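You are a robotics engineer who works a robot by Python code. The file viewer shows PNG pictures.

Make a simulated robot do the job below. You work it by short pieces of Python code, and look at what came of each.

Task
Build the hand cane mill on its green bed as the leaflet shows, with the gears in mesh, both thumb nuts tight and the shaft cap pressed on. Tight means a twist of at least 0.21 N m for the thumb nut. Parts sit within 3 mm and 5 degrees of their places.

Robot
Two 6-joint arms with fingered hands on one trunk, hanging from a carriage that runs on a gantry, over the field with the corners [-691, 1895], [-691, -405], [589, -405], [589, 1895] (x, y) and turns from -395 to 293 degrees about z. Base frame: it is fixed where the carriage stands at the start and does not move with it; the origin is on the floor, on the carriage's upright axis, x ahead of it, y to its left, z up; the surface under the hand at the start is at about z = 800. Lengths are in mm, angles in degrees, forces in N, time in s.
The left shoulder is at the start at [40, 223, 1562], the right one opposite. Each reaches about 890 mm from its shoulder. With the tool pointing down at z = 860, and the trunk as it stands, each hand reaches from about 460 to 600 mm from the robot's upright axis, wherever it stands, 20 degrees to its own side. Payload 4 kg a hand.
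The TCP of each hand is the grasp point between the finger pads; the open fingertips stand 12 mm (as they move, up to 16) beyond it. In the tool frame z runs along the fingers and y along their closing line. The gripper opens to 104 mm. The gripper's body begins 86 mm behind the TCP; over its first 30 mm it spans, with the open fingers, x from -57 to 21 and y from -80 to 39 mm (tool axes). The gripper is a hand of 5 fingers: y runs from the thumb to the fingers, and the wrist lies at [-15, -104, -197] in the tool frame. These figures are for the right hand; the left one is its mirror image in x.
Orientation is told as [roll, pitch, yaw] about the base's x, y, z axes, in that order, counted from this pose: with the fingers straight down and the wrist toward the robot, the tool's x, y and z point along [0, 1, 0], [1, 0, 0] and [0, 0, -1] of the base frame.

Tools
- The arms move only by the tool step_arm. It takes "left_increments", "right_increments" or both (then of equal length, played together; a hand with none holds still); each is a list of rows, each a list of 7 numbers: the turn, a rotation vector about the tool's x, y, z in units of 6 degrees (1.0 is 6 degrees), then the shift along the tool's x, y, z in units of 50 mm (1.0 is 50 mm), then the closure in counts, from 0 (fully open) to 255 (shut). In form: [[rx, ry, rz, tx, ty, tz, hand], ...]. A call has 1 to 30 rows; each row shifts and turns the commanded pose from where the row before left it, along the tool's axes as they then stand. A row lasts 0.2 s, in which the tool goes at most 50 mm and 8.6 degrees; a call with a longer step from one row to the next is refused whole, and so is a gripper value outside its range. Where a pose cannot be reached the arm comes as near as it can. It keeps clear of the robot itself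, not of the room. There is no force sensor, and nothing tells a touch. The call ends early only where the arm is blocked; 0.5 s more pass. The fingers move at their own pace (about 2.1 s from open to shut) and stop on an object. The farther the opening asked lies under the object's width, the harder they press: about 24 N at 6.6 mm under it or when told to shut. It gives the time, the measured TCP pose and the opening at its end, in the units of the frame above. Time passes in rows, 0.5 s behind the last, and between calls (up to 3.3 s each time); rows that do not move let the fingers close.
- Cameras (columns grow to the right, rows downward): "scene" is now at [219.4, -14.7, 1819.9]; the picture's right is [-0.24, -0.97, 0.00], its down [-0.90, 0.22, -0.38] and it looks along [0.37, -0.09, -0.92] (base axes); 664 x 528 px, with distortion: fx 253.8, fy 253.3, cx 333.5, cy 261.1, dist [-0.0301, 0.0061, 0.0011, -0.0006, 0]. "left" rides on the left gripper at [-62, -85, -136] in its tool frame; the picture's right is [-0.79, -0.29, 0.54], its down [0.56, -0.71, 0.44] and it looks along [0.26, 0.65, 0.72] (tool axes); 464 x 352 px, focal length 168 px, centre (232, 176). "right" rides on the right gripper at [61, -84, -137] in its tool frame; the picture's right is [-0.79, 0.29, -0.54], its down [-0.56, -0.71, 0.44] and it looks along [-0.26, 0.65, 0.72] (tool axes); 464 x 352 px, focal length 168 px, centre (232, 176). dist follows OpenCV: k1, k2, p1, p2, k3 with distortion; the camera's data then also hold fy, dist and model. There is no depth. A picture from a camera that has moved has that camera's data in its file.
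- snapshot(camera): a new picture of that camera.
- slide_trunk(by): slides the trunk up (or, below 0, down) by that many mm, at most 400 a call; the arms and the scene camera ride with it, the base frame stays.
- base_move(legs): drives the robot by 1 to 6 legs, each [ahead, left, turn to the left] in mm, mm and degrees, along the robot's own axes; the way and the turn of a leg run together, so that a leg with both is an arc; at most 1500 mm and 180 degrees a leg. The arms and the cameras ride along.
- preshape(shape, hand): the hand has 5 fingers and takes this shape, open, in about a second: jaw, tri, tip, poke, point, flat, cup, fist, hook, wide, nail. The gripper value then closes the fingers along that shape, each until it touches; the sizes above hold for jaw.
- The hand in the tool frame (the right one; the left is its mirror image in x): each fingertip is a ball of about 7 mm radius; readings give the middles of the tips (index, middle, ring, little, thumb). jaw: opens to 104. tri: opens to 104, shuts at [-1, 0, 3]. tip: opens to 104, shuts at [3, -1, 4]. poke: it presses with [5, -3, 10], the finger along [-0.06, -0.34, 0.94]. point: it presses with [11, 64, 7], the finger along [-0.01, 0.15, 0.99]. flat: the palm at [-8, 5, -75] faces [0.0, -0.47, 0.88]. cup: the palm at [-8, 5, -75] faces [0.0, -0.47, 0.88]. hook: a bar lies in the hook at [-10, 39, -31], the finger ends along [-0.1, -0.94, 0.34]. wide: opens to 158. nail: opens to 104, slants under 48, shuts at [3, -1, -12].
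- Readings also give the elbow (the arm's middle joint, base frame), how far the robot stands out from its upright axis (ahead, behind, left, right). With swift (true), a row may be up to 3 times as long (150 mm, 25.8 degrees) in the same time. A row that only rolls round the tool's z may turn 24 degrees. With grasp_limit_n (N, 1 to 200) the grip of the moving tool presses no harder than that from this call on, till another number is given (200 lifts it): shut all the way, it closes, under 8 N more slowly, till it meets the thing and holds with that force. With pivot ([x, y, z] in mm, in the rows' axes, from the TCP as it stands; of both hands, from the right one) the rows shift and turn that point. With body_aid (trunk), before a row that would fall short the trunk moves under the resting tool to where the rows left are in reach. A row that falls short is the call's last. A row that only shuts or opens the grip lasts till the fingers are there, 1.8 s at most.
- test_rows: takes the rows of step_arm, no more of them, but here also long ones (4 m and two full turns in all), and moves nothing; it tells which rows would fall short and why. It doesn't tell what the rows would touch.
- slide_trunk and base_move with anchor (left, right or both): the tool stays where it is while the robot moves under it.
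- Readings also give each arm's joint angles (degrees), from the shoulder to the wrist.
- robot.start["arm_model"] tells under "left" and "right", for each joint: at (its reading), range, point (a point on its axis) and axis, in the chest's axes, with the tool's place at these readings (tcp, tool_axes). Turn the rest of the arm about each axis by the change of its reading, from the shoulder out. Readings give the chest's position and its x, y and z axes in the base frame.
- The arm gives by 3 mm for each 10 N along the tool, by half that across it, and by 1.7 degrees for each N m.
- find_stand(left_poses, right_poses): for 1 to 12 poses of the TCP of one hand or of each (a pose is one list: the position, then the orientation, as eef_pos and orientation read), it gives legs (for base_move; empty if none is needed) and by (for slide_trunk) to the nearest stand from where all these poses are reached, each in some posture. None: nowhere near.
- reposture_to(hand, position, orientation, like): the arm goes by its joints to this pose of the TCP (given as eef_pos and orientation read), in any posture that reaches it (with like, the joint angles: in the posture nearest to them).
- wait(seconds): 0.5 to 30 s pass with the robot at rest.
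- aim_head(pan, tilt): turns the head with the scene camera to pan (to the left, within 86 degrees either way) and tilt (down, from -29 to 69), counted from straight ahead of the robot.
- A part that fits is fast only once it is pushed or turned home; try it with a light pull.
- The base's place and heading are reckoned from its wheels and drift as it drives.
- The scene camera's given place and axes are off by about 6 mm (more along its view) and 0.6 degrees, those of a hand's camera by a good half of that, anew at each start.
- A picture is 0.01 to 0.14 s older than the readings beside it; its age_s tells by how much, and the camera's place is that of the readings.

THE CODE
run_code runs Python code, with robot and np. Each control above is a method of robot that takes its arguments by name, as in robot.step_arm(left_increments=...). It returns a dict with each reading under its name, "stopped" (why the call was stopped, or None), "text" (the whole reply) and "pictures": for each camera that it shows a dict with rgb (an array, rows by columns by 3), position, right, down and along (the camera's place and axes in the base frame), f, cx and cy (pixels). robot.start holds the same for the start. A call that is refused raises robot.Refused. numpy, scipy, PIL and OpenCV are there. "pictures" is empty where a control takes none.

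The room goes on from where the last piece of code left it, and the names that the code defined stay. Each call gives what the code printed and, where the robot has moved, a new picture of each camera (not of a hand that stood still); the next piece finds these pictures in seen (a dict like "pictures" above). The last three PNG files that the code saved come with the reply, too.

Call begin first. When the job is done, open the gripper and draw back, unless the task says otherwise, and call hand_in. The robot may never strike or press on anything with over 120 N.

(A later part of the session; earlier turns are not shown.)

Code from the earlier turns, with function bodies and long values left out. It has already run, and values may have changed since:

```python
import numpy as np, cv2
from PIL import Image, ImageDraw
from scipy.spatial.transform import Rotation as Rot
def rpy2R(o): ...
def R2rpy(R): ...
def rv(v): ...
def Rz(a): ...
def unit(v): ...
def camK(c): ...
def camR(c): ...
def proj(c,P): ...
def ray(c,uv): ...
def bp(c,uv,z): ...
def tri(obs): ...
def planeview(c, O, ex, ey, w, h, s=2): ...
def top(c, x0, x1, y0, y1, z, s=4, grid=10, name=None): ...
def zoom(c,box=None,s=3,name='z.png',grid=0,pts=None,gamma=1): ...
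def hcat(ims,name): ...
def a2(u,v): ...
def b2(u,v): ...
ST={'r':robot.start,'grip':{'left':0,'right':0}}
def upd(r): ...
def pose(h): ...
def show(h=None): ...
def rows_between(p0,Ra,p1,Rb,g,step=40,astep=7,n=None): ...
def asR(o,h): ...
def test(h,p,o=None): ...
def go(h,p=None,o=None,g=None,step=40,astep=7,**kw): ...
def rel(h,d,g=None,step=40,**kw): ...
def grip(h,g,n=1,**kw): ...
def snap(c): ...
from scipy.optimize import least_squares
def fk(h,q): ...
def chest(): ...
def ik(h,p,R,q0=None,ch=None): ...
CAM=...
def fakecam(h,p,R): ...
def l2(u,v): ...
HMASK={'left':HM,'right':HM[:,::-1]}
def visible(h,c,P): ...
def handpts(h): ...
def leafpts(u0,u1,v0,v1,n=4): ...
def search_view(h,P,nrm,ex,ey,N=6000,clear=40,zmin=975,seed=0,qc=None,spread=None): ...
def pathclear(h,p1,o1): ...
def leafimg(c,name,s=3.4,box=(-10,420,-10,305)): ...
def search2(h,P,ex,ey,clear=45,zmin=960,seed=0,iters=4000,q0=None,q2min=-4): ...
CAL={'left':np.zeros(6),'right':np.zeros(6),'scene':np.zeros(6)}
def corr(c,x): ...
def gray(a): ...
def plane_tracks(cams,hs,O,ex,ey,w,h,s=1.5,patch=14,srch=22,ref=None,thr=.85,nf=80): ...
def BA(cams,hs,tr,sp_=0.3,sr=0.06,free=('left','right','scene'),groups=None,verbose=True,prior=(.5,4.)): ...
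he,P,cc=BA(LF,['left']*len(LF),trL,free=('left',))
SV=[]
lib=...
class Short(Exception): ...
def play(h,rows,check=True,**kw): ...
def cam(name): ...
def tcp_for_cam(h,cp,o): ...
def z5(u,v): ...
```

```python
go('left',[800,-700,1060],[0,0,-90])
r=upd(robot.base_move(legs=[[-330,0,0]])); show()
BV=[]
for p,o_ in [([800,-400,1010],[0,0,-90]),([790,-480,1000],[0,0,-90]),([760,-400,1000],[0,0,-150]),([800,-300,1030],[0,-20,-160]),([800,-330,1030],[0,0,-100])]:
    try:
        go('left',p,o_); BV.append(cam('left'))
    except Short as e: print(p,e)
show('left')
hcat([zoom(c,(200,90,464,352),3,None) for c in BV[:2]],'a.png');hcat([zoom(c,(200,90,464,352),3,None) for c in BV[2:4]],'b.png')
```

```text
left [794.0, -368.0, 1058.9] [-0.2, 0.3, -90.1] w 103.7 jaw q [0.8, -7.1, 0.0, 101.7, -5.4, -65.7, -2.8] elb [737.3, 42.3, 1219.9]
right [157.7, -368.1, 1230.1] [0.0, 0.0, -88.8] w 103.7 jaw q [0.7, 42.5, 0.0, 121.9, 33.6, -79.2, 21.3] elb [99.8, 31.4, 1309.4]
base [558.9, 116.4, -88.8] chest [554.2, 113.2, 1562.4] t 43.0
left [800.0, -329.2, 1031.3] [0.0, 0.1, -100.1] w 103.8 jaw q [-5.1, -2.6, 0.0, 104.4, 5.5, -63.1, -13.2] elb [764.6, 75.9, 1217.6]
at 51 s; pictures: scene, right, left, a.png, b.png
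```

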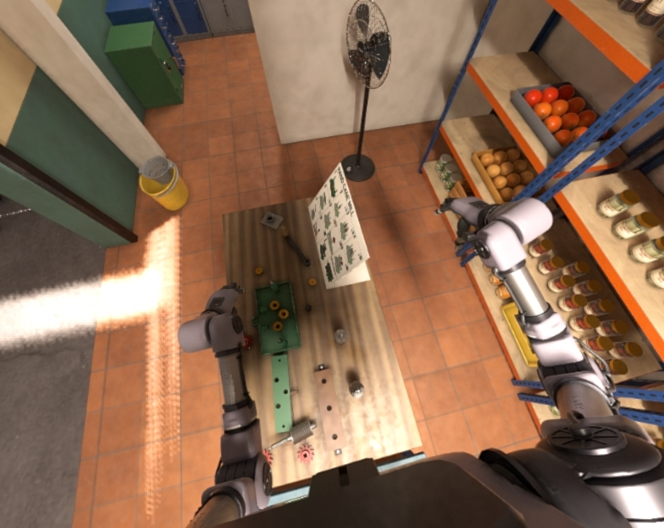

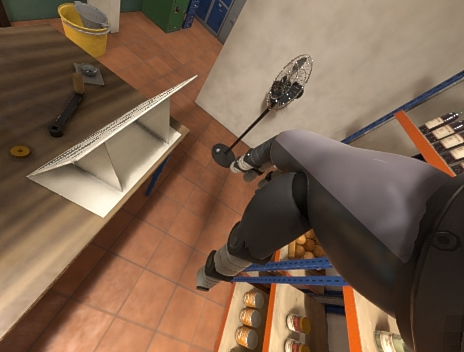

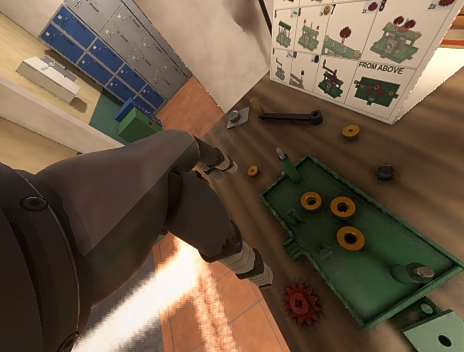

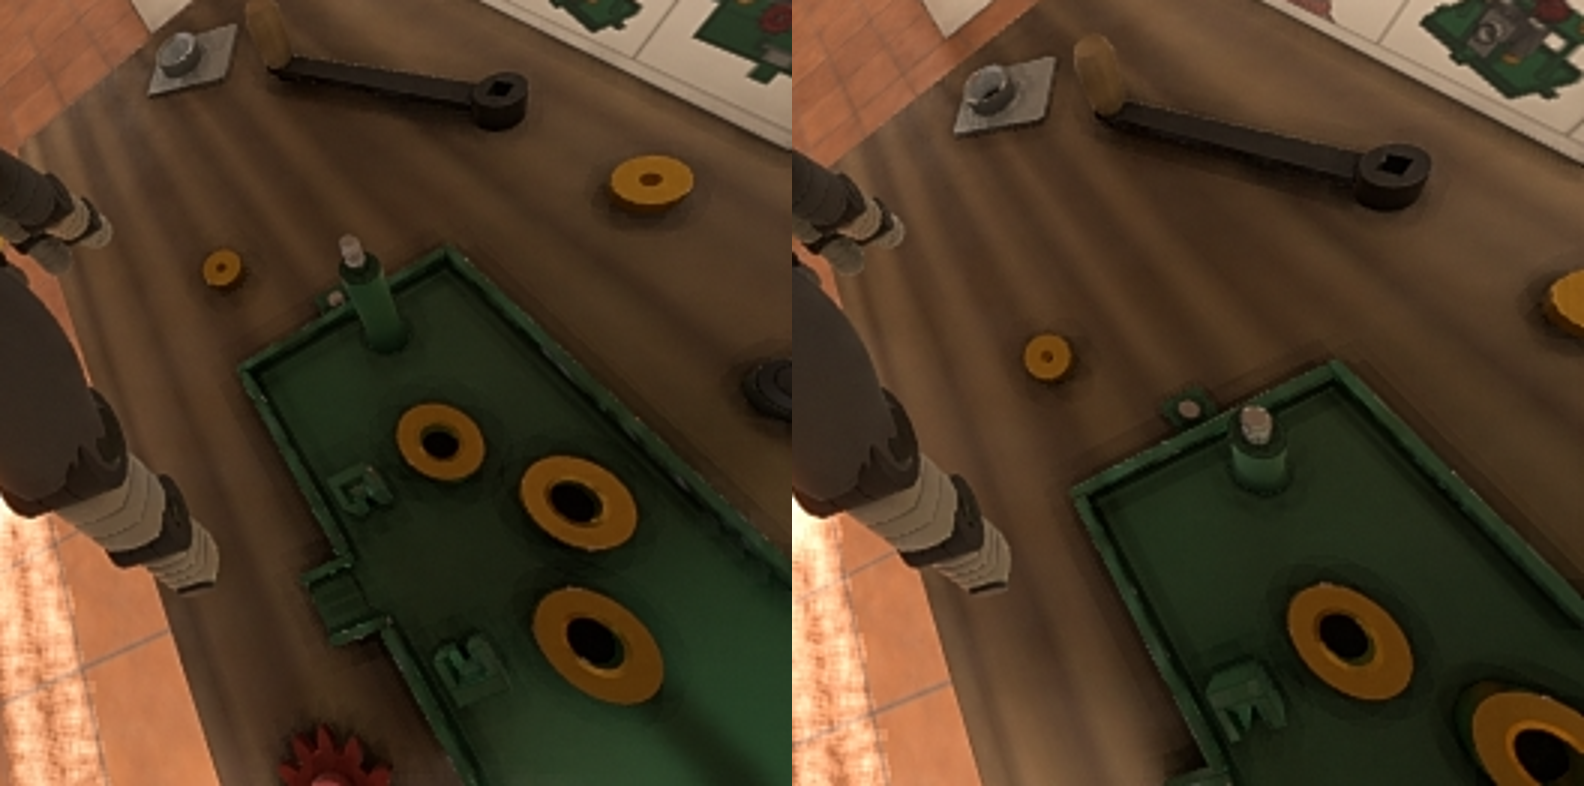

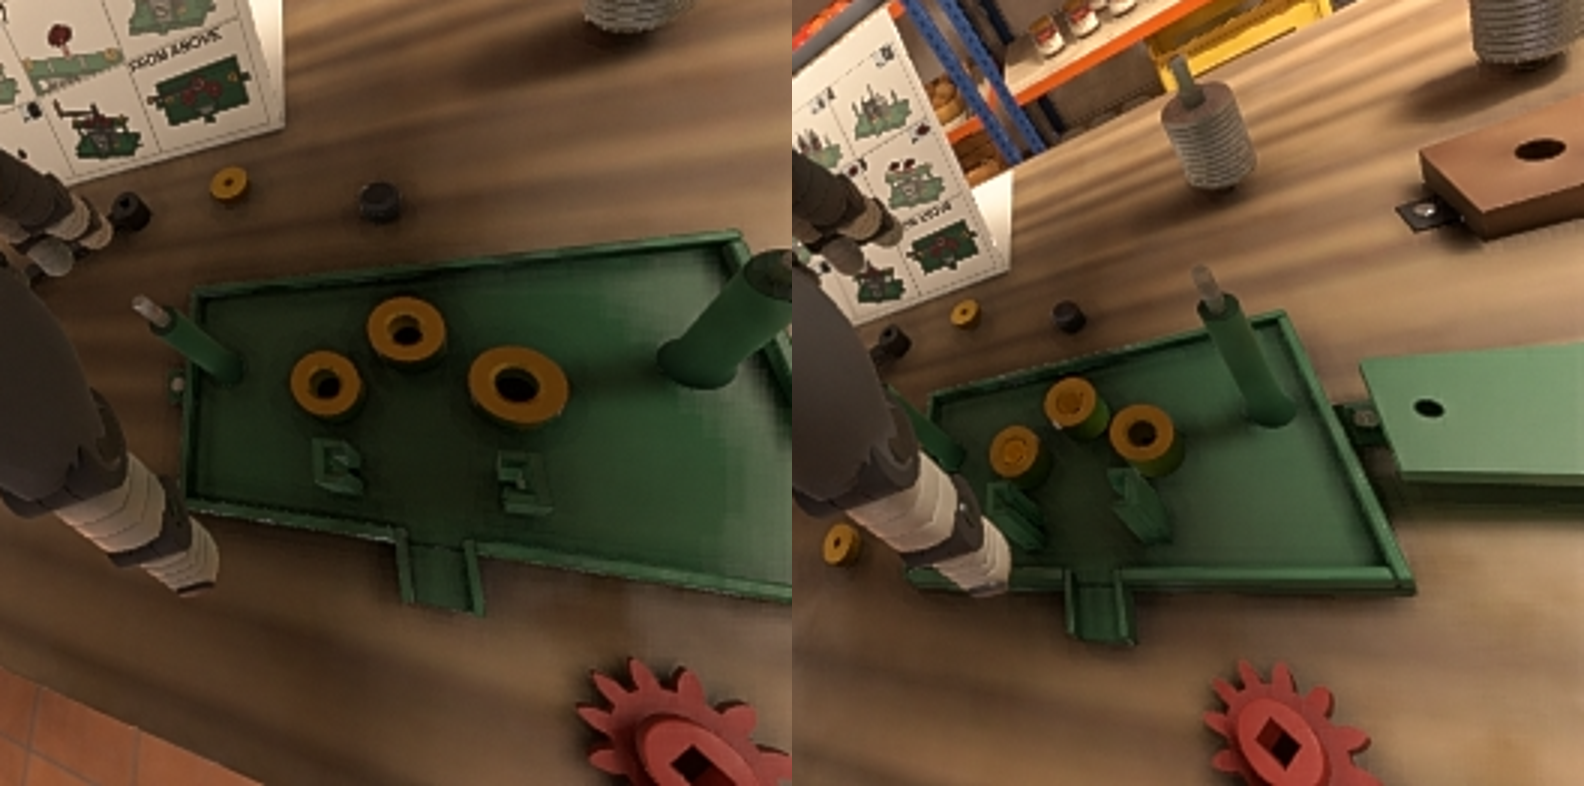

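```python
lib=r'''
from scipy.ndimage import map_coordinates, gaussian_filter
def circ(c,r,n=40,R=None,a0=0,a1=360):
    t=np.radians(np.linspace(a0,a1,n,endpoint=(a1-a0!=360))); P=np.stack([np.cos(t),np.sin(t),0*t],1)*r; T=np.stack([-np.sin(t),np.cos(t),0*t],1)
    if R is not None: P=P@R.T; T=T@R.T
    return P+np.array(c,float),T
def seg(a,b,n=10,m=0.08):
    a=np.array(a,float);b=np.array(b,float); t=np.linspace(m,1-m,n)[:,None]
    return a+(b-a)*t,np.tile(unit(b-a),(n,1))
def cat(L): return np.concatenate([l[0] for l in L]),np.concatenate([l[1] for l in L])
def sil(c,A,B,r,n=10,sides=(1,-1),m=0.05):
    A=np.array(A,float);B=np.array(B,float); a=unit(B-A); v=c['position']-A; v=v-a*(v@a); d=np.linalg.norm(v); v/=d; w=np.cross(a,v)
    return cat([seg(A+o,B+o,n,m) for o in [r*(v*r/d+s*w*np.sqrt(1-(r/d)**2)) for s in sides]])
def edges(c,P,T,rng=3,chan=None,thr=4,pol=0,usemask=True):
    uv=proj(c,P); t=proj(c,P+T*.1)-uv; t/=np.linalg.norm(t,axis=1,keepdims=True)+1e-12; n=np.stack([t[:,1],-t[:,0]],1)
    s=np.arange(-rng-1,rng+1.01,.25); a=c['rgb'].astype(np.float32)
    if chan is not None: a=(chan(a) if callable(chan) else a@np.array(chan,np.float32))[...,None]
    prof=0
    for o in(-.7,0,.7):
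        q=uv[:,None]+n[:,None]*s[None,:,None]+t[:,None]*o
        prof=prof+np.stack([map_coordinates(a[...,k],[q[...,1],q[...,0]],order=1,mode='nearest') for k in range(a.shape[2])],-1)/3
    g=gaussian_filter(prof,(0,2,0),order=(0,1,0))*4
    g=np.linalg.norm(g,axis=2) if (pol==0 or g.shape[2]>1) else pol*g[...,0]
    gw=g*np.exp(-(s/(2.0*rng))**2)[None]; gw[:,:4]=-1; gw[:,-4:]=-1
    k=gw.argmax(1); i=np.arange(len(k)); a_,b_,c_=g[i,k-1],g[i,k],g[i,k+1]
    ok=(b_>thr)&(b_>=a_*.98)&(b_>=c_*.98)&(k>4)&(k<len(s)-5)
    d=s[k]+np.clip(.25*.5*(a_-c_)/(a_-2*b_+c_-1e-9),-.25,.25)
    H,W=a.shape[:2]; ok&=(uv[:,0]>2)&(uv[:,0]<W-3)&(uv[:,1]>2)&(uv[:,1]<H-3)&((P-c['position'])@c['along']>10)
    if usemask:
        m=c.get('mask',HMASK.get(c.get('h')))
        if m is not None: ok&=m[np.clip(uv[:,1],0,H-1).astype(int),np.clip(uv[:,0],0,W-1).astype(int)]==0
    return uv+n*d[:,None],n,ok
def fit(model,x0,cams,rngs=(4,2.5,1.5,1.5),prior=None,verbose=True,**kw):
    x=np.array(x0,float); x0=x.copy(); pr=np.full(len(x),50.) if prior is None else np.array(prior,float)
    for rng in rngs:
        E=[edges(c,*model(x,c),rng,**kw) for c in cams]
        def f(y): return np.concatenate([((proj(c,model(y,c)[0])-e)*n).sum(1)[ok] for c,(e,n,ok) in zip(cams,E)])
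        def g(y):
            r=f(y)/.3; return np.r_[np.sign(r)*np.sqrt(2*np.log1p(r*r/2)),(y-x0)/pr]
        s=least_squares(g,x,diff_step=None,x_scale=1.0,method='lm'); x=s.x
    r=f(x); sd=np.sqrt(np.diag(np.linalg.inv(s.jac.T@s.jac)))
    if verbose: print('fit',x,'sd',sd,'n',[int(e[2].sum()) for e in E],'med',np.round(np.median(abs(r)),2) if len(r) else None)
    return x
def overlay(cams,model,x,name='a.png',size=480,gamma=.7,pad=8,cols=3):
    ims=[]
    for c in cams:
        P=model(x,c)[0]; uv=proj(c,P); lo=uv.min(0)-pad; hi=uv.max(0)+pad; m=(lo+hi)/2; w=max(hi-lo)
        if not np.isfinite(w) or w>600: continue
        s=max(1,int(round(size/w))); w=size/s
        ims.append(zoom(c,(m[0]-w/2,m[1]-w/2,m[0]+w/2,m[1]+w/2),s,None,pts=P,gamma=gamma).resize((size,size)))
    rows=(len(ims)+cols-1)//cols; o=Image.new('RGB',(size*min(cols,len(ims)),size*rows))
    for i,im in enumerate(ims): o.paste(im,(size*(i%cols),size*(i//cols)))
    o.save(name)
def mcirc(x,c): return circ(x[:3],x[3])
'''
open('lib6.py','w').write(lib); exec(lib)
def z3(u,v): return (200+(u%792)/3-.5,90+v/3-.5)
BU=[]
for ob in ([(440,442),(1350,640),(326,383),(1015,450)],[(578,502),None,(406,328),(1070,402)],[(598,645),None,(518,385),(1142,432)]):
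    P,e=tri([(BV[i],z3(*u)) for i,u in enumerate(ob) if u]); print(P,e)
    BU.append(fit(mcirc,np.r_[P,18],BV,chan=[1,-.5,0]))
overlay(BV,lambda x,c:cat([mcirc(b,c) for b in BU]),None)
print(np.linalg.norm(BU[0][:2]-BU[1][:2]),np.linalg.norm(BU[2][:2]-BU[1][:2]),np.linalg.norm(BU[0][:2]-BU[2][:2]))
hcat([top(BV[0],690,830,-400,-260,BU[0][2],5,10),top(BV[2],690,830,-400,-260,BU[0][2],5,10)],'b.png')
```

```text
[ 723.08 -365.07  835.54] [np.float64(0.5), np.float64(2.3), np.float64(0.3), np.float64(0.8)]
fit [ 723.63 -365.49  836.54   18.14] sd [0.07 0.08 0.25 0.05] n [40, 21, 39, 35, 38] med 0.31
[ 693.91 -323.7   836.16] [np.float64(1.6), np.float64(0.5), np.float64(1.0)]
fit [ 693.87 -323.04  837.2    18.09] sd [0.09 0.06 0.28 0.05] n [40, 5, 37, 32, 39] med 0.36
[ 723.39 -280.91  835.94] [np.float64(2.2), np.float64(0.1), np.float64(0.8)]
fit [ 723.12 -280.49  836.35   18.18] sd [0.07 0.06 0.29 0.05] n [40, 0, 32, 24, 36] med 0.32
51.843991858443694 51.63189479494426 85.00750605816765
at 51 s; pictures: a.png, b.png
```

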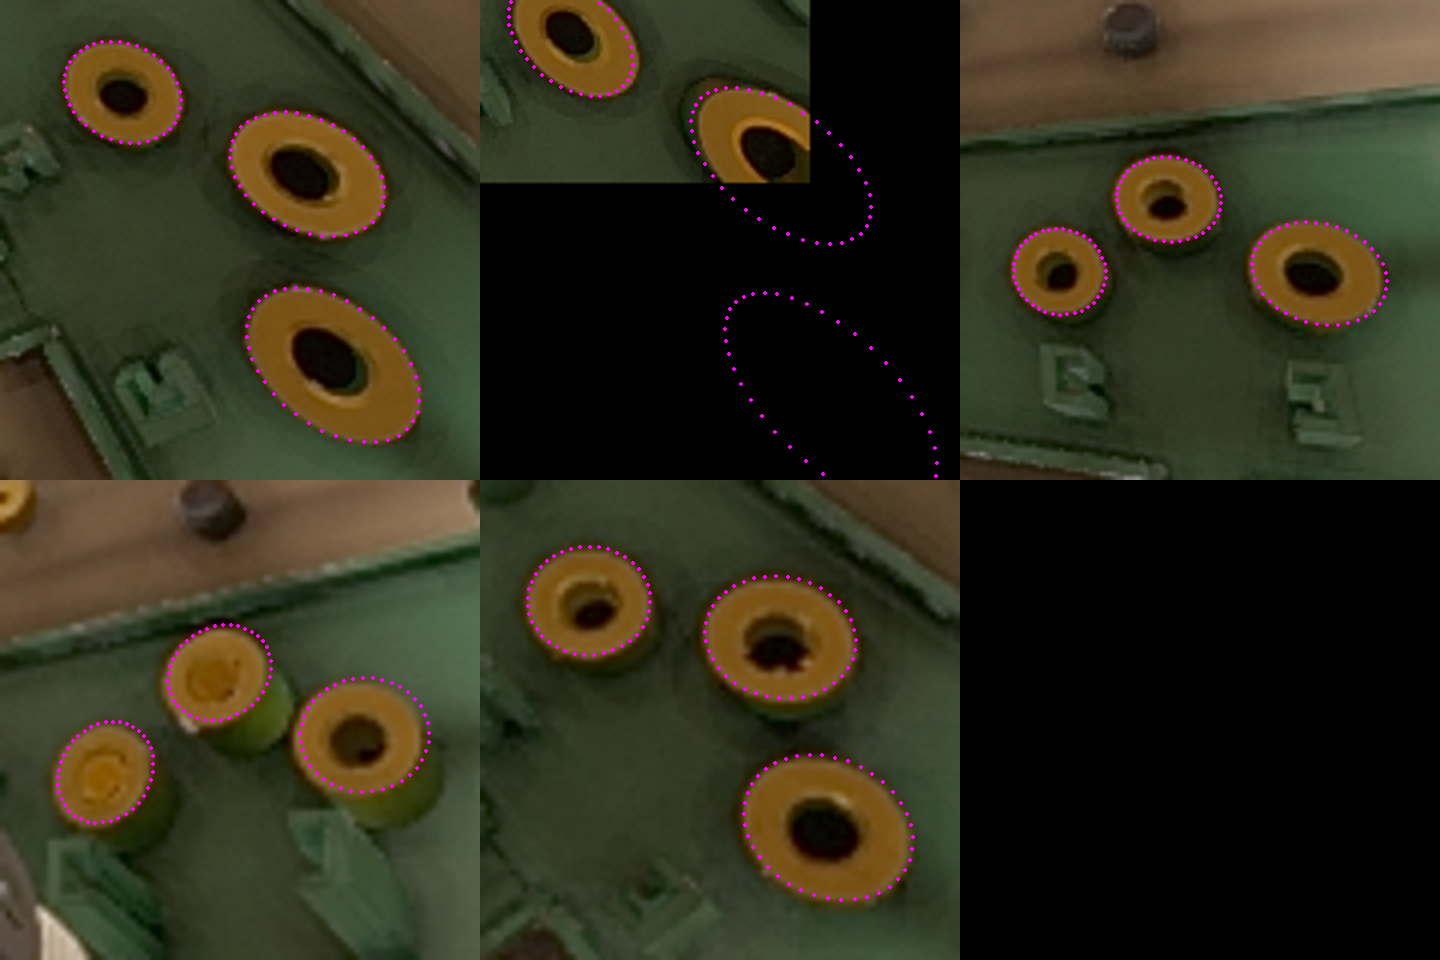

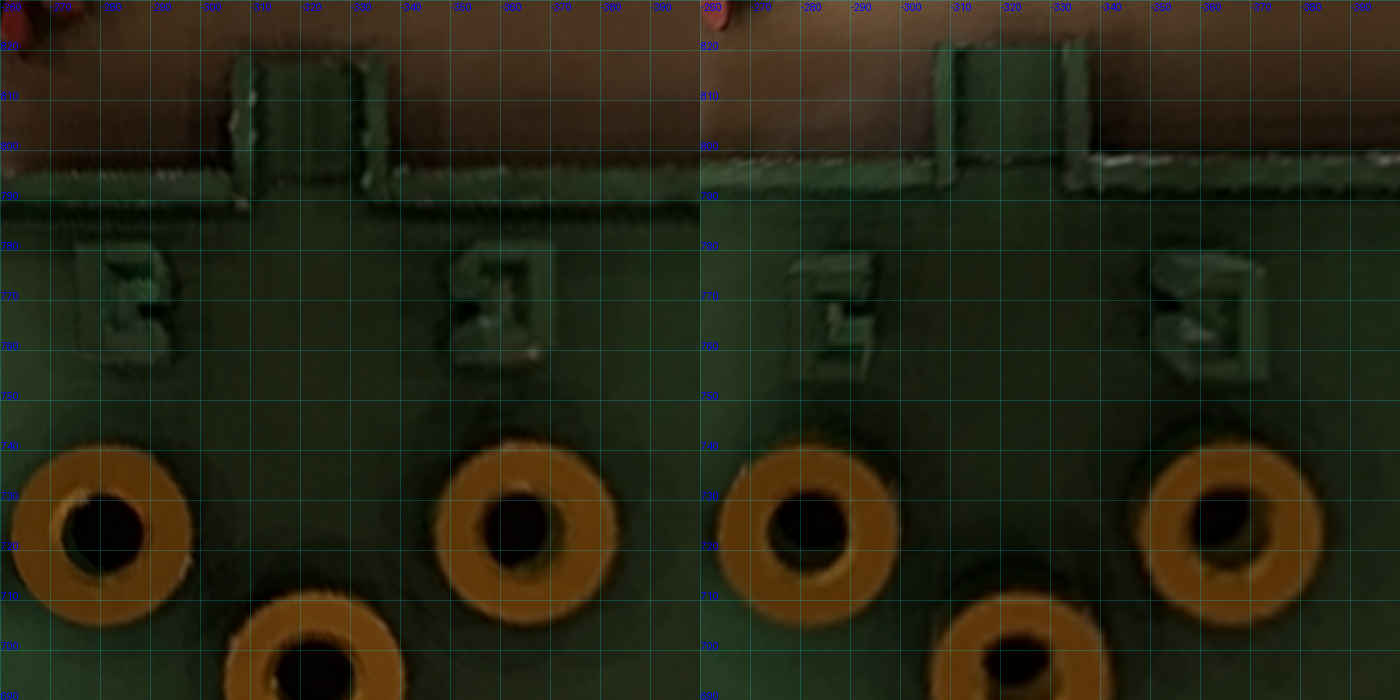

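```python
r=robot.snapshot(camera='left'); print(r.keys()); print(r['text'][:300])
ims=[]
for c in (BV[0],BV[2],BV[3]):
    u=proj(c,[768,-323,840]); ims.append(zoom(c,(u[0]-55,u[1]-45,u[0]+55,u[1]+45),7,None,grid=10,gamma=.55))
hcat(ims[:2],'a.png'); 
u=proj(BV[4],[768,-323,840]); hcat([ims[2],zoom(BV[4],(u[0]-55,u[1]-45,u[0]+55,u[1]+45),7,None,grid=10,gamma=.55)],'b.png')
print('studR',tri([(BV[0],z3(349,243)),(BV[1],z3(1257,418)),(BV[2],z3(139,302))]))
print('shoulderR',tri([(BV[0],z3(359,267)),(BV[1],z3(1257,436)),(BV[2],z3(161,321))]))
print('nut1',tri([(BV[0],z3(221,267)),(BV[1],z3(1047,356)),(BV[3],z3(837,542))]))
print('nut2',tri([(BV[0],z3(651,179)),(BV[2],z3(228,182)),(BV[3],z3(964,312))]))
print('crank hub',tri([(BV[0],z3(500,88)),(BV[1],z3(1396,163))]))
print('cap',tri([(BV[2],z3(378,195)),(BV[3],z3(1066,311))]))
```

```text
dict_keys(['stopped', 'text', 'taken', 'pictures'])
taken
studR (array([ 708.64, -430.01,  938.86]), [np.float64(0.4), np.float64(1.4), np.float64(0.7)])
shoulderR (array([ 709.67, -429.2 ,  915.49]), [np.float64(0.4), np.float64(1.5), np.float64(1.1)])
nut1 (array([ 772.08, -532.08,  819.99]), [np.float64(0.2), np.float64(1.2), np.float64(0.8)])
nut2 (array([ 559.42, -434.93,  819.59]), [np.float64(1.1), np.float64(0.3), np.float64(0.5)])
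crank hub (array([ 567.92, -521.71,  835.33]), [np.float64(0.4), np.float64(0.5)])
cap (array([ 592.59, -332.45,  814.72]), [np.float64(0.3), np.float64(0.2)])
at 51 s; pictures: a.png, b.png
```

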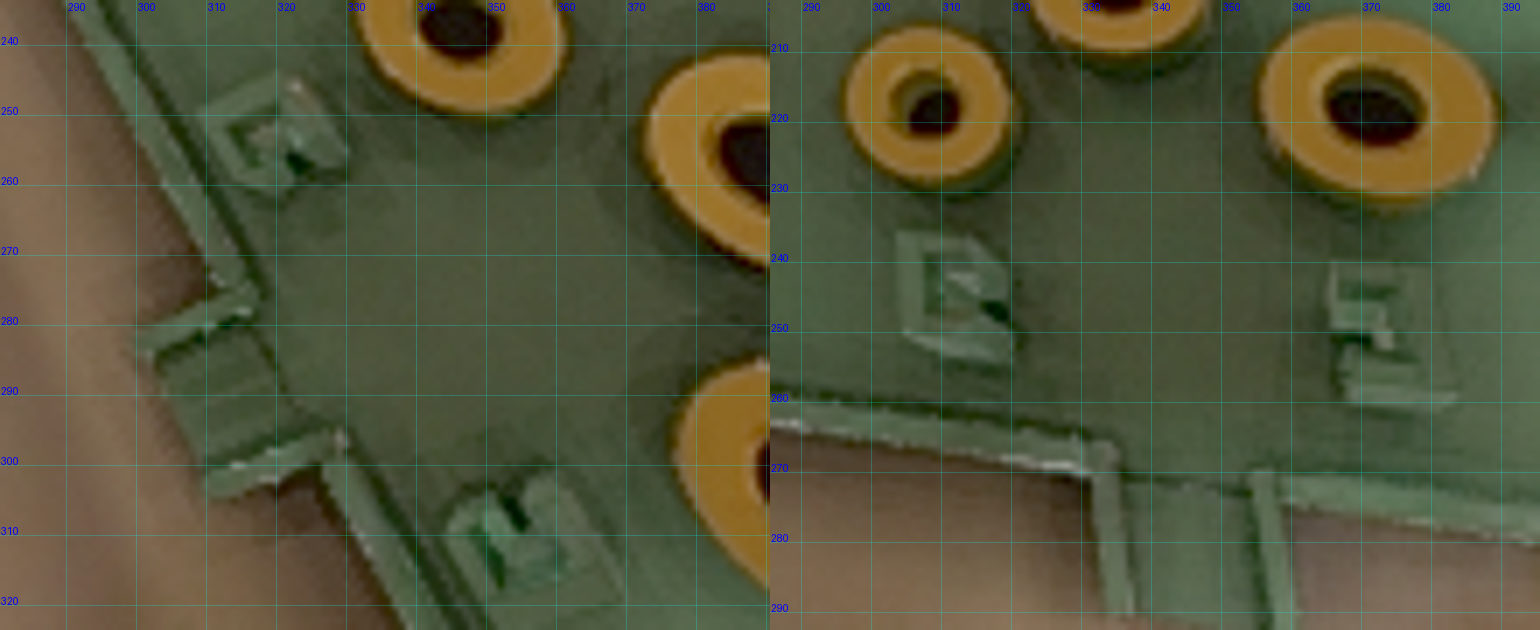

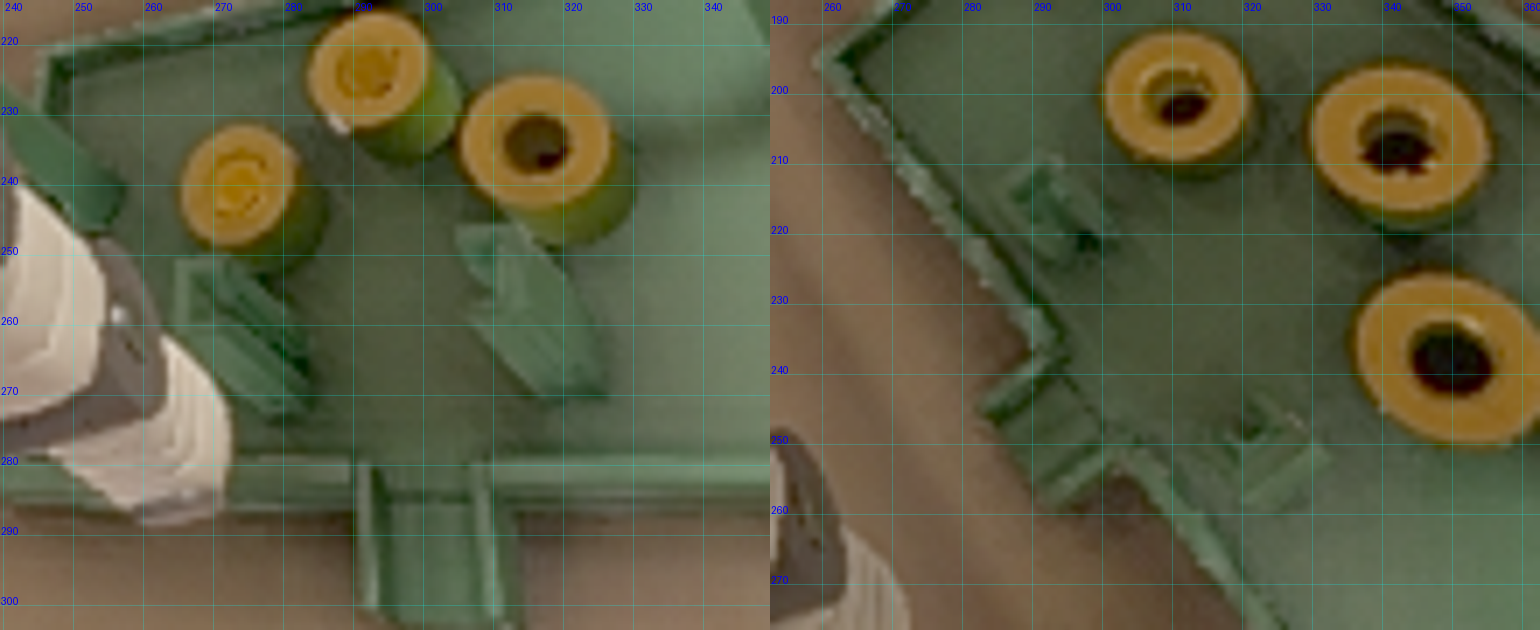

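```python
for n,ob in dict(gR_outer_in=[(0,(319.5,244)),(2,(303,235.5)),(3,(264.5,250.3))],gR_outer_out=[(0,(309,249)),(2,(304.5,250)),(3,(265,260.5))],gL_outer_in=[(0,(369.5,319.5)),(2,(380,240)),(3,(314.5,245.5))],gL_inner_in=[(2,(365,240)),(3,(304.7,245.8))], slotRbottom=[(0,(323,257)),(2,(317.5,247)),(3,(282,264)),(4,(298,221))]).items():
    print(n,tri([(BV[i],u) for i,u in ob]))
for z in (850,858): pass
hcat([top(BV[i],745,795,-380,-265,858,6,5) for i in (0,2)],'c.png')
go('left',[810,-350,1060],[0,0,-90])
r=upd(robot.base_move(legs=[[-400,0,0]])); show()
RV=[]
for p,o_ in [([800,40,1000],[0,0,-90]),([790,-20,970],[0,0,-90]),([740,60,980],[0,0,-150]),([830,100,1000],[0,-20,-160])]:
    try:
        go('left',p,o_); upd(robot.wait(seconds=.5)); RV.append(cam('left'))
    except Short as e: print(p,e)
show('left')
hcat([zoom(c,(200,90,464,352),3,None) for c in RV[:2]],'a.png');hcat([zoom(c,(200,90,464,352),3,None) for c in RV[2:4]],'b.png')
```

```text
gR_outer_in (array([ 759.67, -366.83,  866.83]), [np.float64(0.9), np.float64(1.0), np.float64(0.5)])
gR_outer_out (array([ 777.41, -366.68,  863.5 ]), [np.float64(0.4), np.float64(0.4), np.float64(0.1)])
gL_outer_in (array([ 758.13, -279.66,  862.55]), [np.float64(1.2), np.float64(1.2), np.float64(0.7)])
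gL_inner_in (array([ 758.49, -294.76,  863.83]), [np.float64(0.1), np.float64(0.1)])
slotRbottom (array([ 768.74, -354.57,  823.43]), [np.float64(0.5), np.float64(1.0), np.float64(0.3), np.float64(0.9)])
left [802.2, 41.6, 1059.1] [-0.1, -0.1, -90.3] w 103.8 jaw q [-1.9, -4.2, 0.0, 104.9, -2.6, -66.0, -2.5] elb [748.9, 453.3, 1217.5]
right [149.7, 28.2, 1230.1] [0.0, 0.1, -88.9] w 103.7 jaw q [0.7, 42.4, 0.0, 121.9, 33.6, -79.2, 21.3] elb [92.2, 424.3, 1308.1]
base [547.8, 507.8, -88.9] chest [546.3, 507.7, 1562.1] t 54.6
left [829.7, 101.2, 1001.4] [0.0, -19.6, -159.9] w 103.8 jaw q [0.6, 26.4, 0.0, 84.3, 83.1, -73.6, -84.6] elb [924.1, 441.5, 1253.8]
at 62 s; pictures: scene, right, left, c.png, a.png, b.png
```

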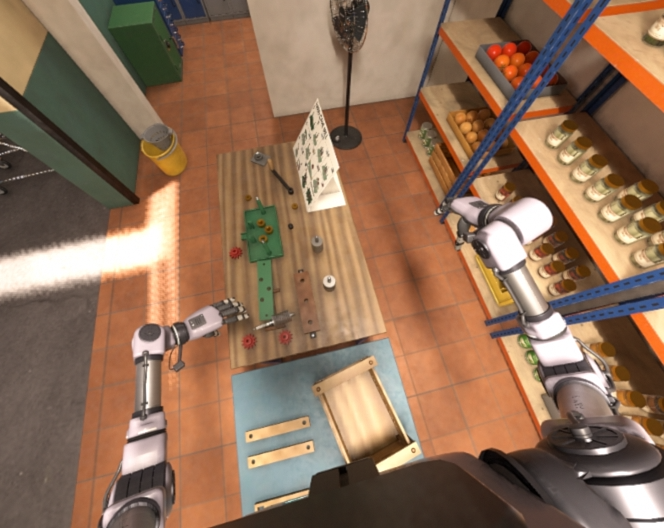

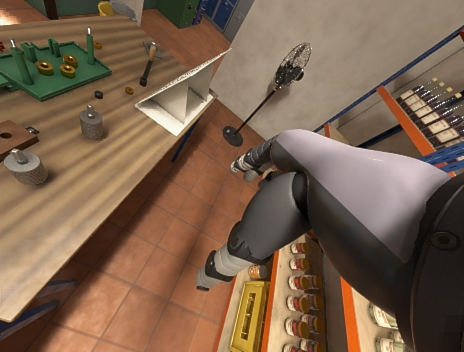

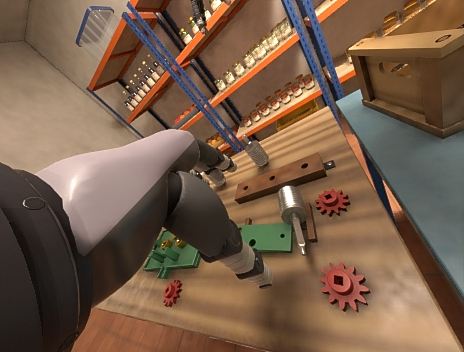

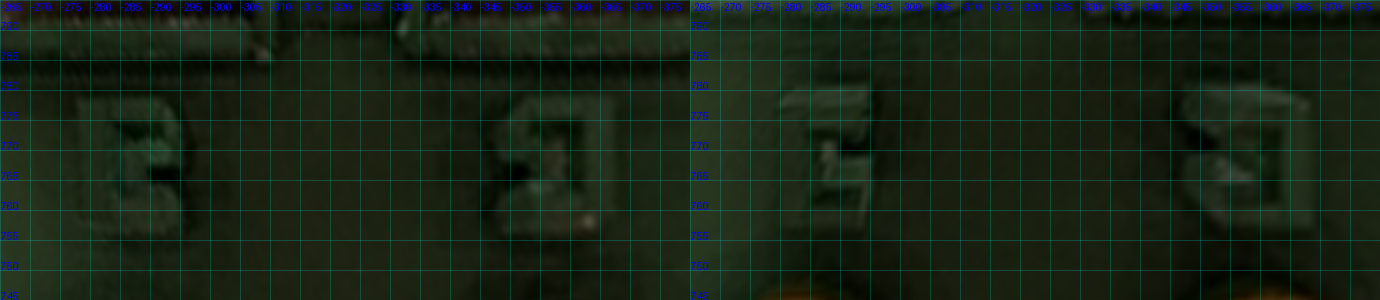

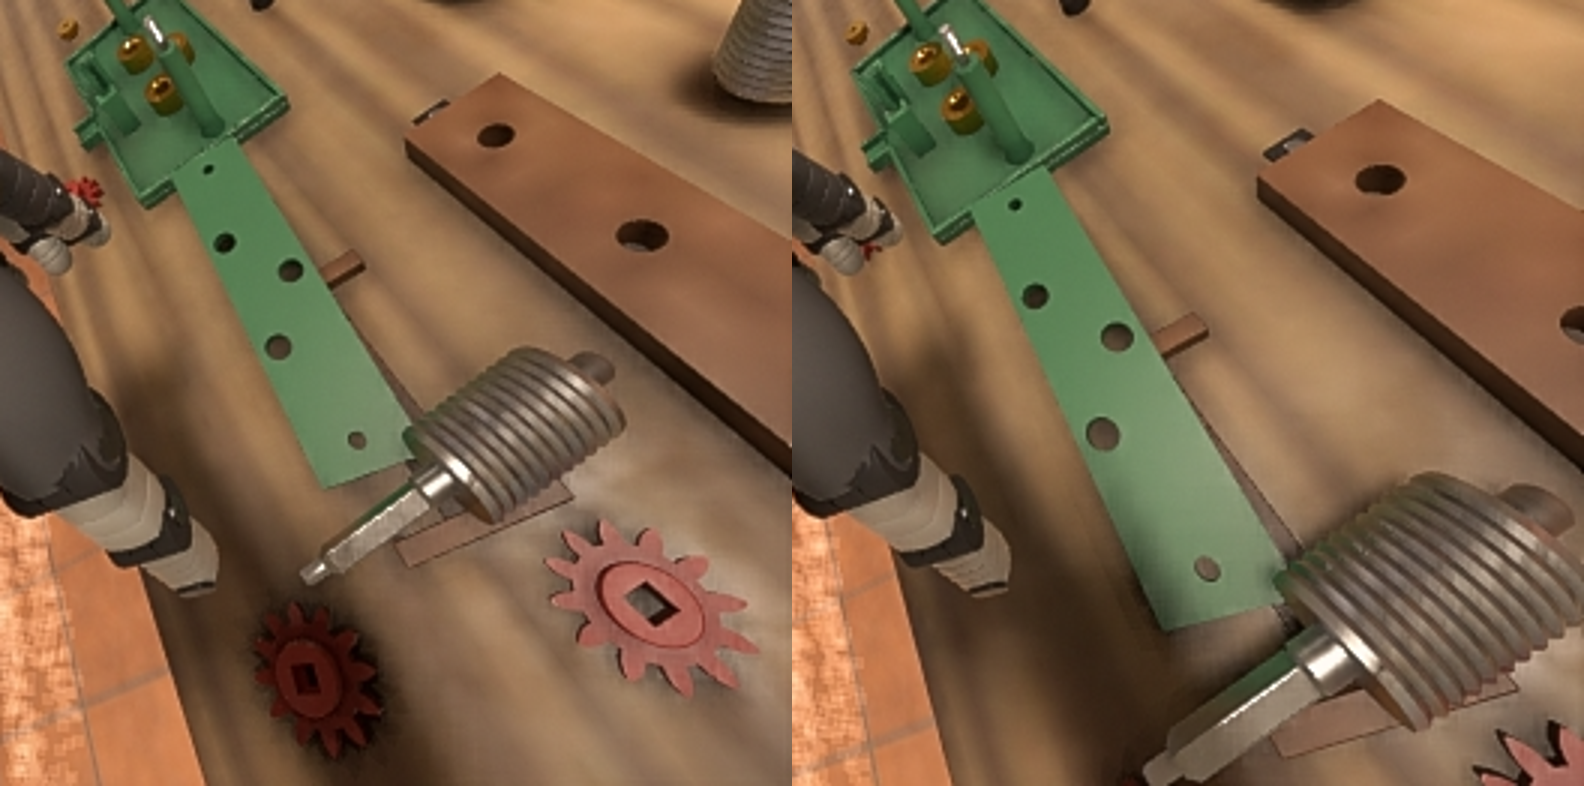

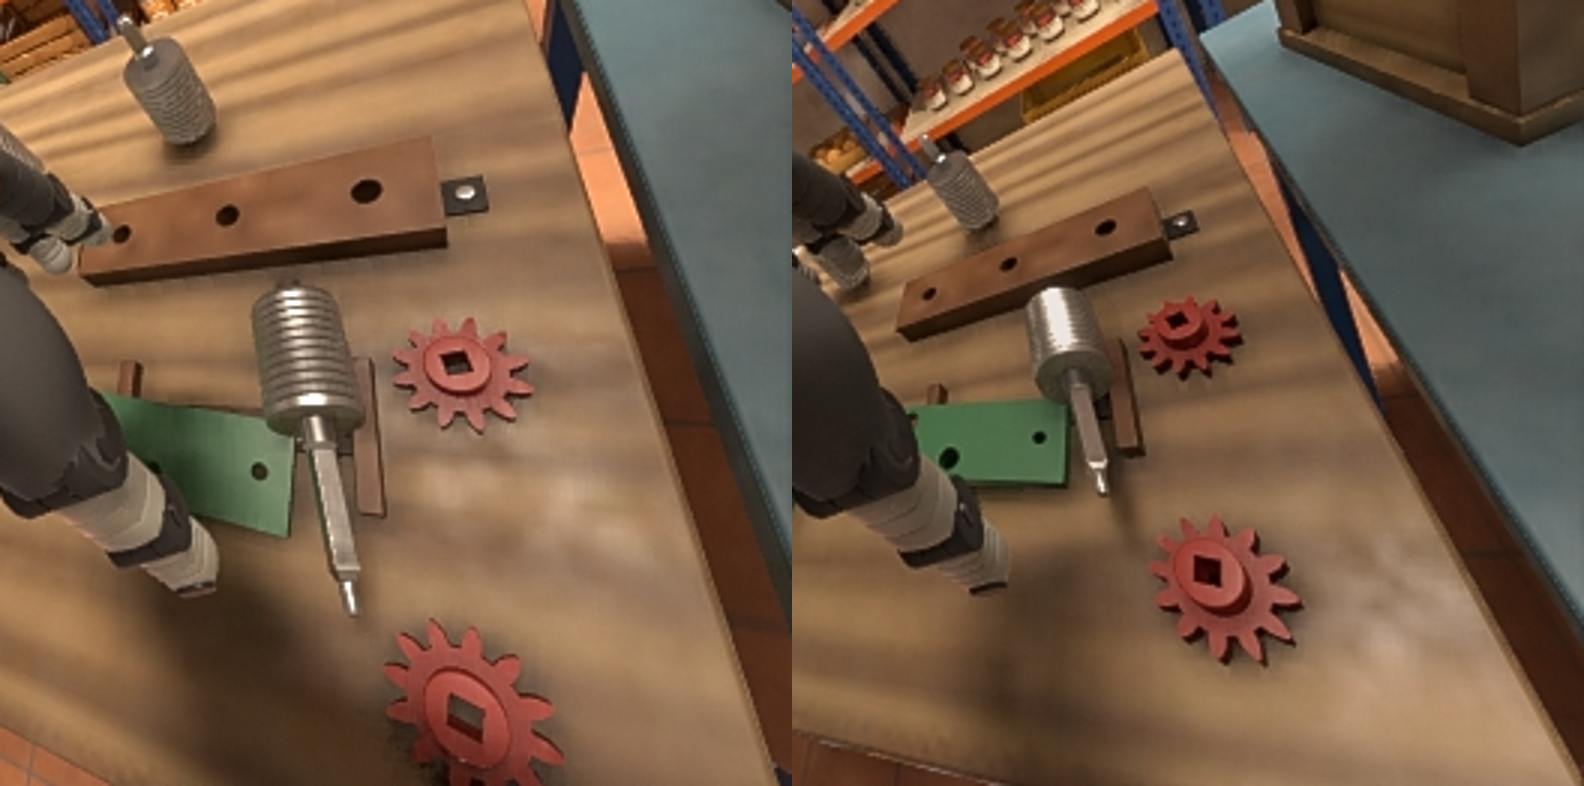

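```python
def T(ob,V=RV): 
    P,e=tri([(V[i],z3(*u)) for i,u in enumerate(ob) if u]); return P,[float(x) for x in e]
for n,ob in dict(tip=[(307,578),None,(353,611),(1102,492)],plhole5=[(357,440),(1207,569),(259,470),(1038,437)],plhole4=[(278,347),(1102,433)],plhole3=[(290,269),(1116,336)],plhole2=[(225,242),(1035,296)],plhole1=[(208,169),(1015,205)],
   plc1=[(327,489),(1166,631),(288,536),(1063,483)],bat_far=[(411,567),(1281,758),(384,514),(1143,447)],bat_near=[(574,500),(1518,688),(370,358),(1121,337)],gearA=[(652,602),None,(455,361),(1180,319)],gearB=[(306,678),None,(466,718),(1207,570)],
   rack2=[(643,235),None,(227,214),(1008,264)],rack1=[(496,134),(1380,179),(122,233),(929,293)],rack3=[None,None,(366,191),(1106,228)],bat2=[(365,265),(1210,330),(137,362),(941,385)],drumtop=[(443,478),(1345,645),(315,415),(1073,372)]).items():
    print(n,T(ob))
zoom(RV[1],(330,200,464,352),8,'a.png',gamma=.8)
hcat([zoom(RV[2],(260,170,350,300),8,None,gamma=.7),zoom(RV[3],(255,170,345,265),8,None,gamma=.7)],'b.png')
```

```text
tip (array([807.81, 105.9 , 844.86]), [1.0, 0.3, 1.0])
plhole5 (array([753.83,  56.43, 813.88]), [0.6, 1.2, 0.1, 0.9])
plhole4 (array([762.6 , -10.83, 816.22]), [0.2, 0.2])
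plhole3 (array([728.33, -48.45, 826.78]), [0.1, 0.1])
plhole2 (array([753.84, -93.16, 829.87]), [0.0, 0.0])
plhole1 (array([ 733.55, -154.31,  837.89]), [0.1, 0.1])
plc1 (array([783.63,  70.75, 809.44]), [1.0, 1.4, 0.6, 1.3])
bat_far (array([766.84, 117.16, 807.11]), [0.7, 0.8, 0.6, 0.2])
bat_near (array([687.74, 116.47, 810.06]), [1.2, 1.5, 0.5, 0.4])
gearA (array([692.93, 155.39, 819.37]), [1.0, 0.6, 0.0])
gearB (array([836.02, 140.56, 821.97]), [0.9, 1.1, 0.9])
rack2 (array([585.63,  33.28, 822.41]), [1.2, 0.2, 0.5])
rack1 (array([586.68, -54.77, 823.39]), [0.2, 0.6, 0.1, 0.3])
rack3 (array([585.85, 121.72, 822.  ]), [0.3, 0.2])
bat2 (array([688.49, -35.  , 807.2 ]), [0.9, 1.3, 0.4, 0.8])
drumtop (array([726.71,  91.36, 835.95]), [1.8, 2.2, 0.4, 0.4])
at 62 s; pictures: a.png, b.png
```

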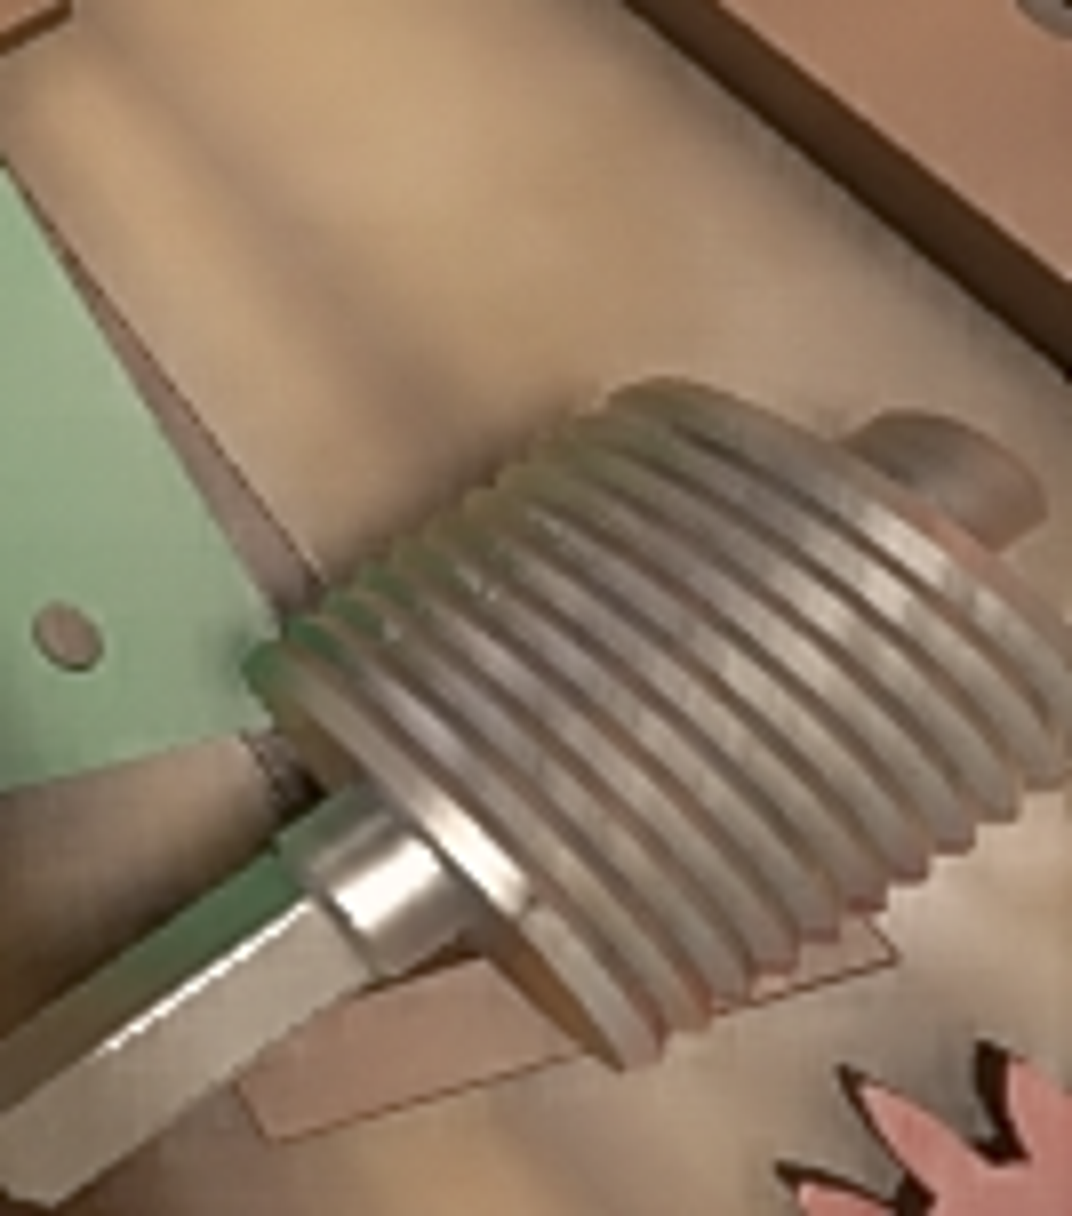

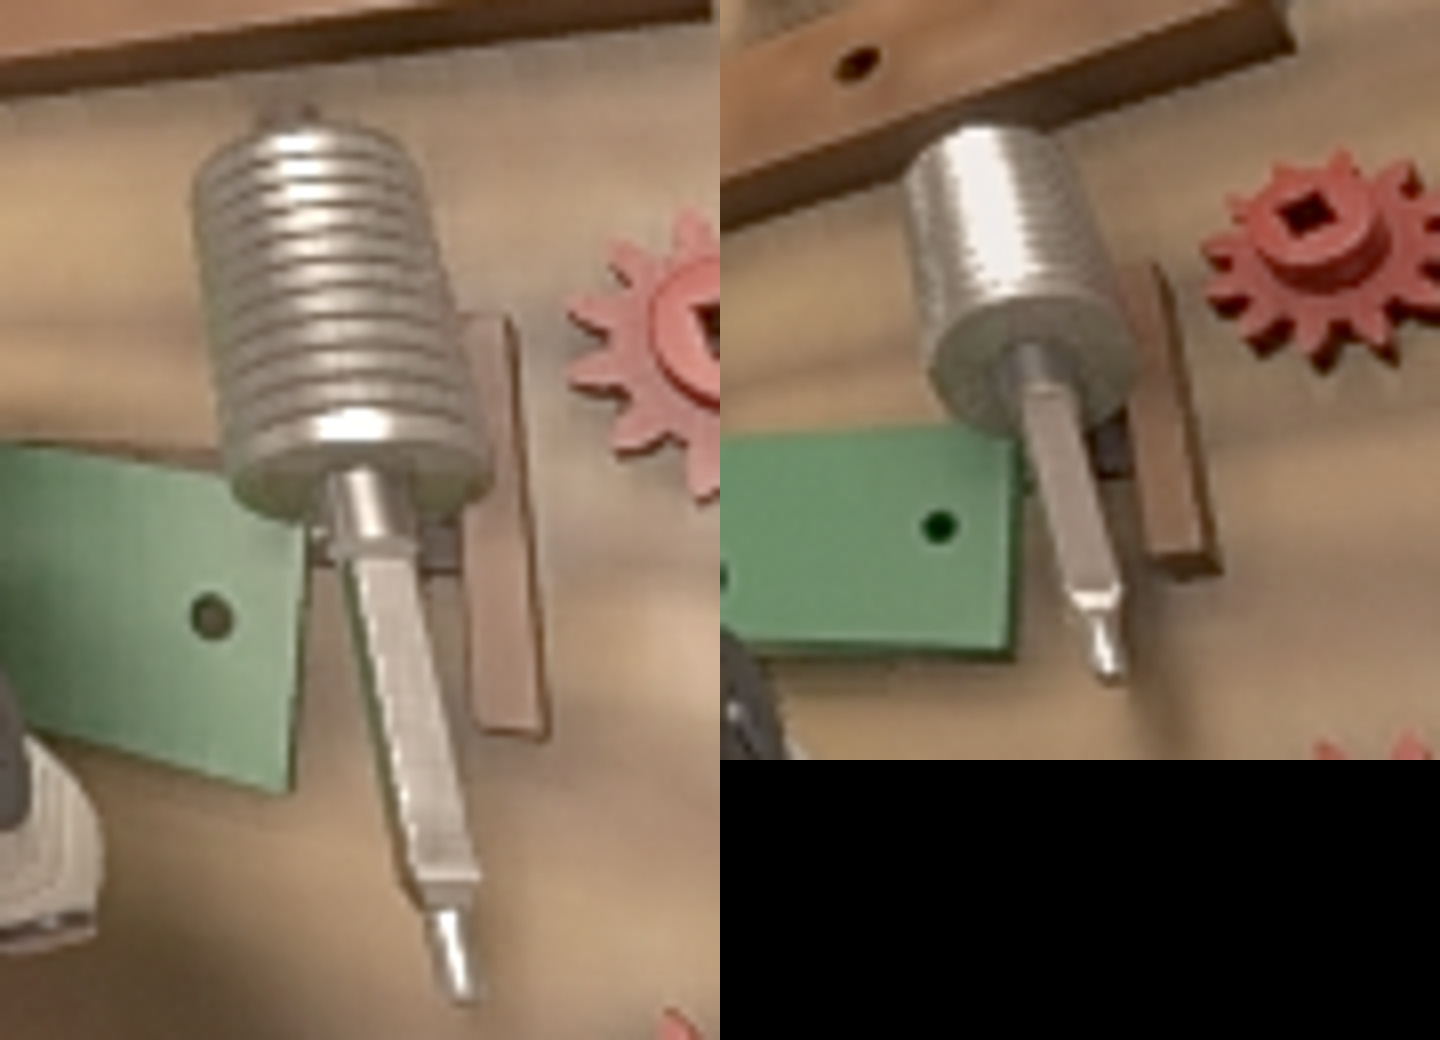

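```python
# plate frame: origin middle between stud holes on the top face; +x toward the side rollers
def plate_model(pose6,g):
    p=np.array(pose6[:3]); R=Rot.from_euler('xyz',pose6[3:6],degrees=True).as_matrix()
    ys,rs,rh,w0,w1,L=g
    C=[circ(p+R@np.array(h),r,16,R) for h,r in [([0,ys,0],rs),([0,-ys,0],rs),([-15,0,0],rh),([15,42.5,0],rh),([15,-42.5,0],rh)]]
    K=[p+R@np.array(k) for k in [[-w0,-L,0],[w1,-L,0],[w1,L,0],[-w0,L,0]]]
    return cat(C+[seg(K[i],K[(i+1)%4],[6,20][i%2]) for i in range(4)])
mp=lambda x,c: plate_model(x[:6],x[6:])
xp=fit(mp,[743.5,-49,826,-6.5,0,-5.5,107,4.5,8,30,30,125],RV[:3],rngs=(3,2,1.5,1.5),prior=[10]*3+[5]*3+[1,1,1,3,3,3],chan=[-1,1,0],thr=2)
overlay(RV,mp,xp,'a.png',size=700,cols=2)
def axisR(a):
    a=unit(a); x=unit(np.cross([0,0,1.],a)) if abs(a[2])<.9 else unit(np.cross([0,1.,0],a)); return np.array([x,np.cross(a,x),a]).T
```

```text
fit [743.3  -50.13 822.22  -5.68  -3.08  -5.01 108.4    4.19   7.28  29.24  29.29 125.67] sd [0.07 0.22 0.43 0.15 0.86 0.1  0.2  0.07 0.07 0.13 0.13 0.21] n [131, 131, 30] med 0.19
at 62 s; pictures: a.png
```

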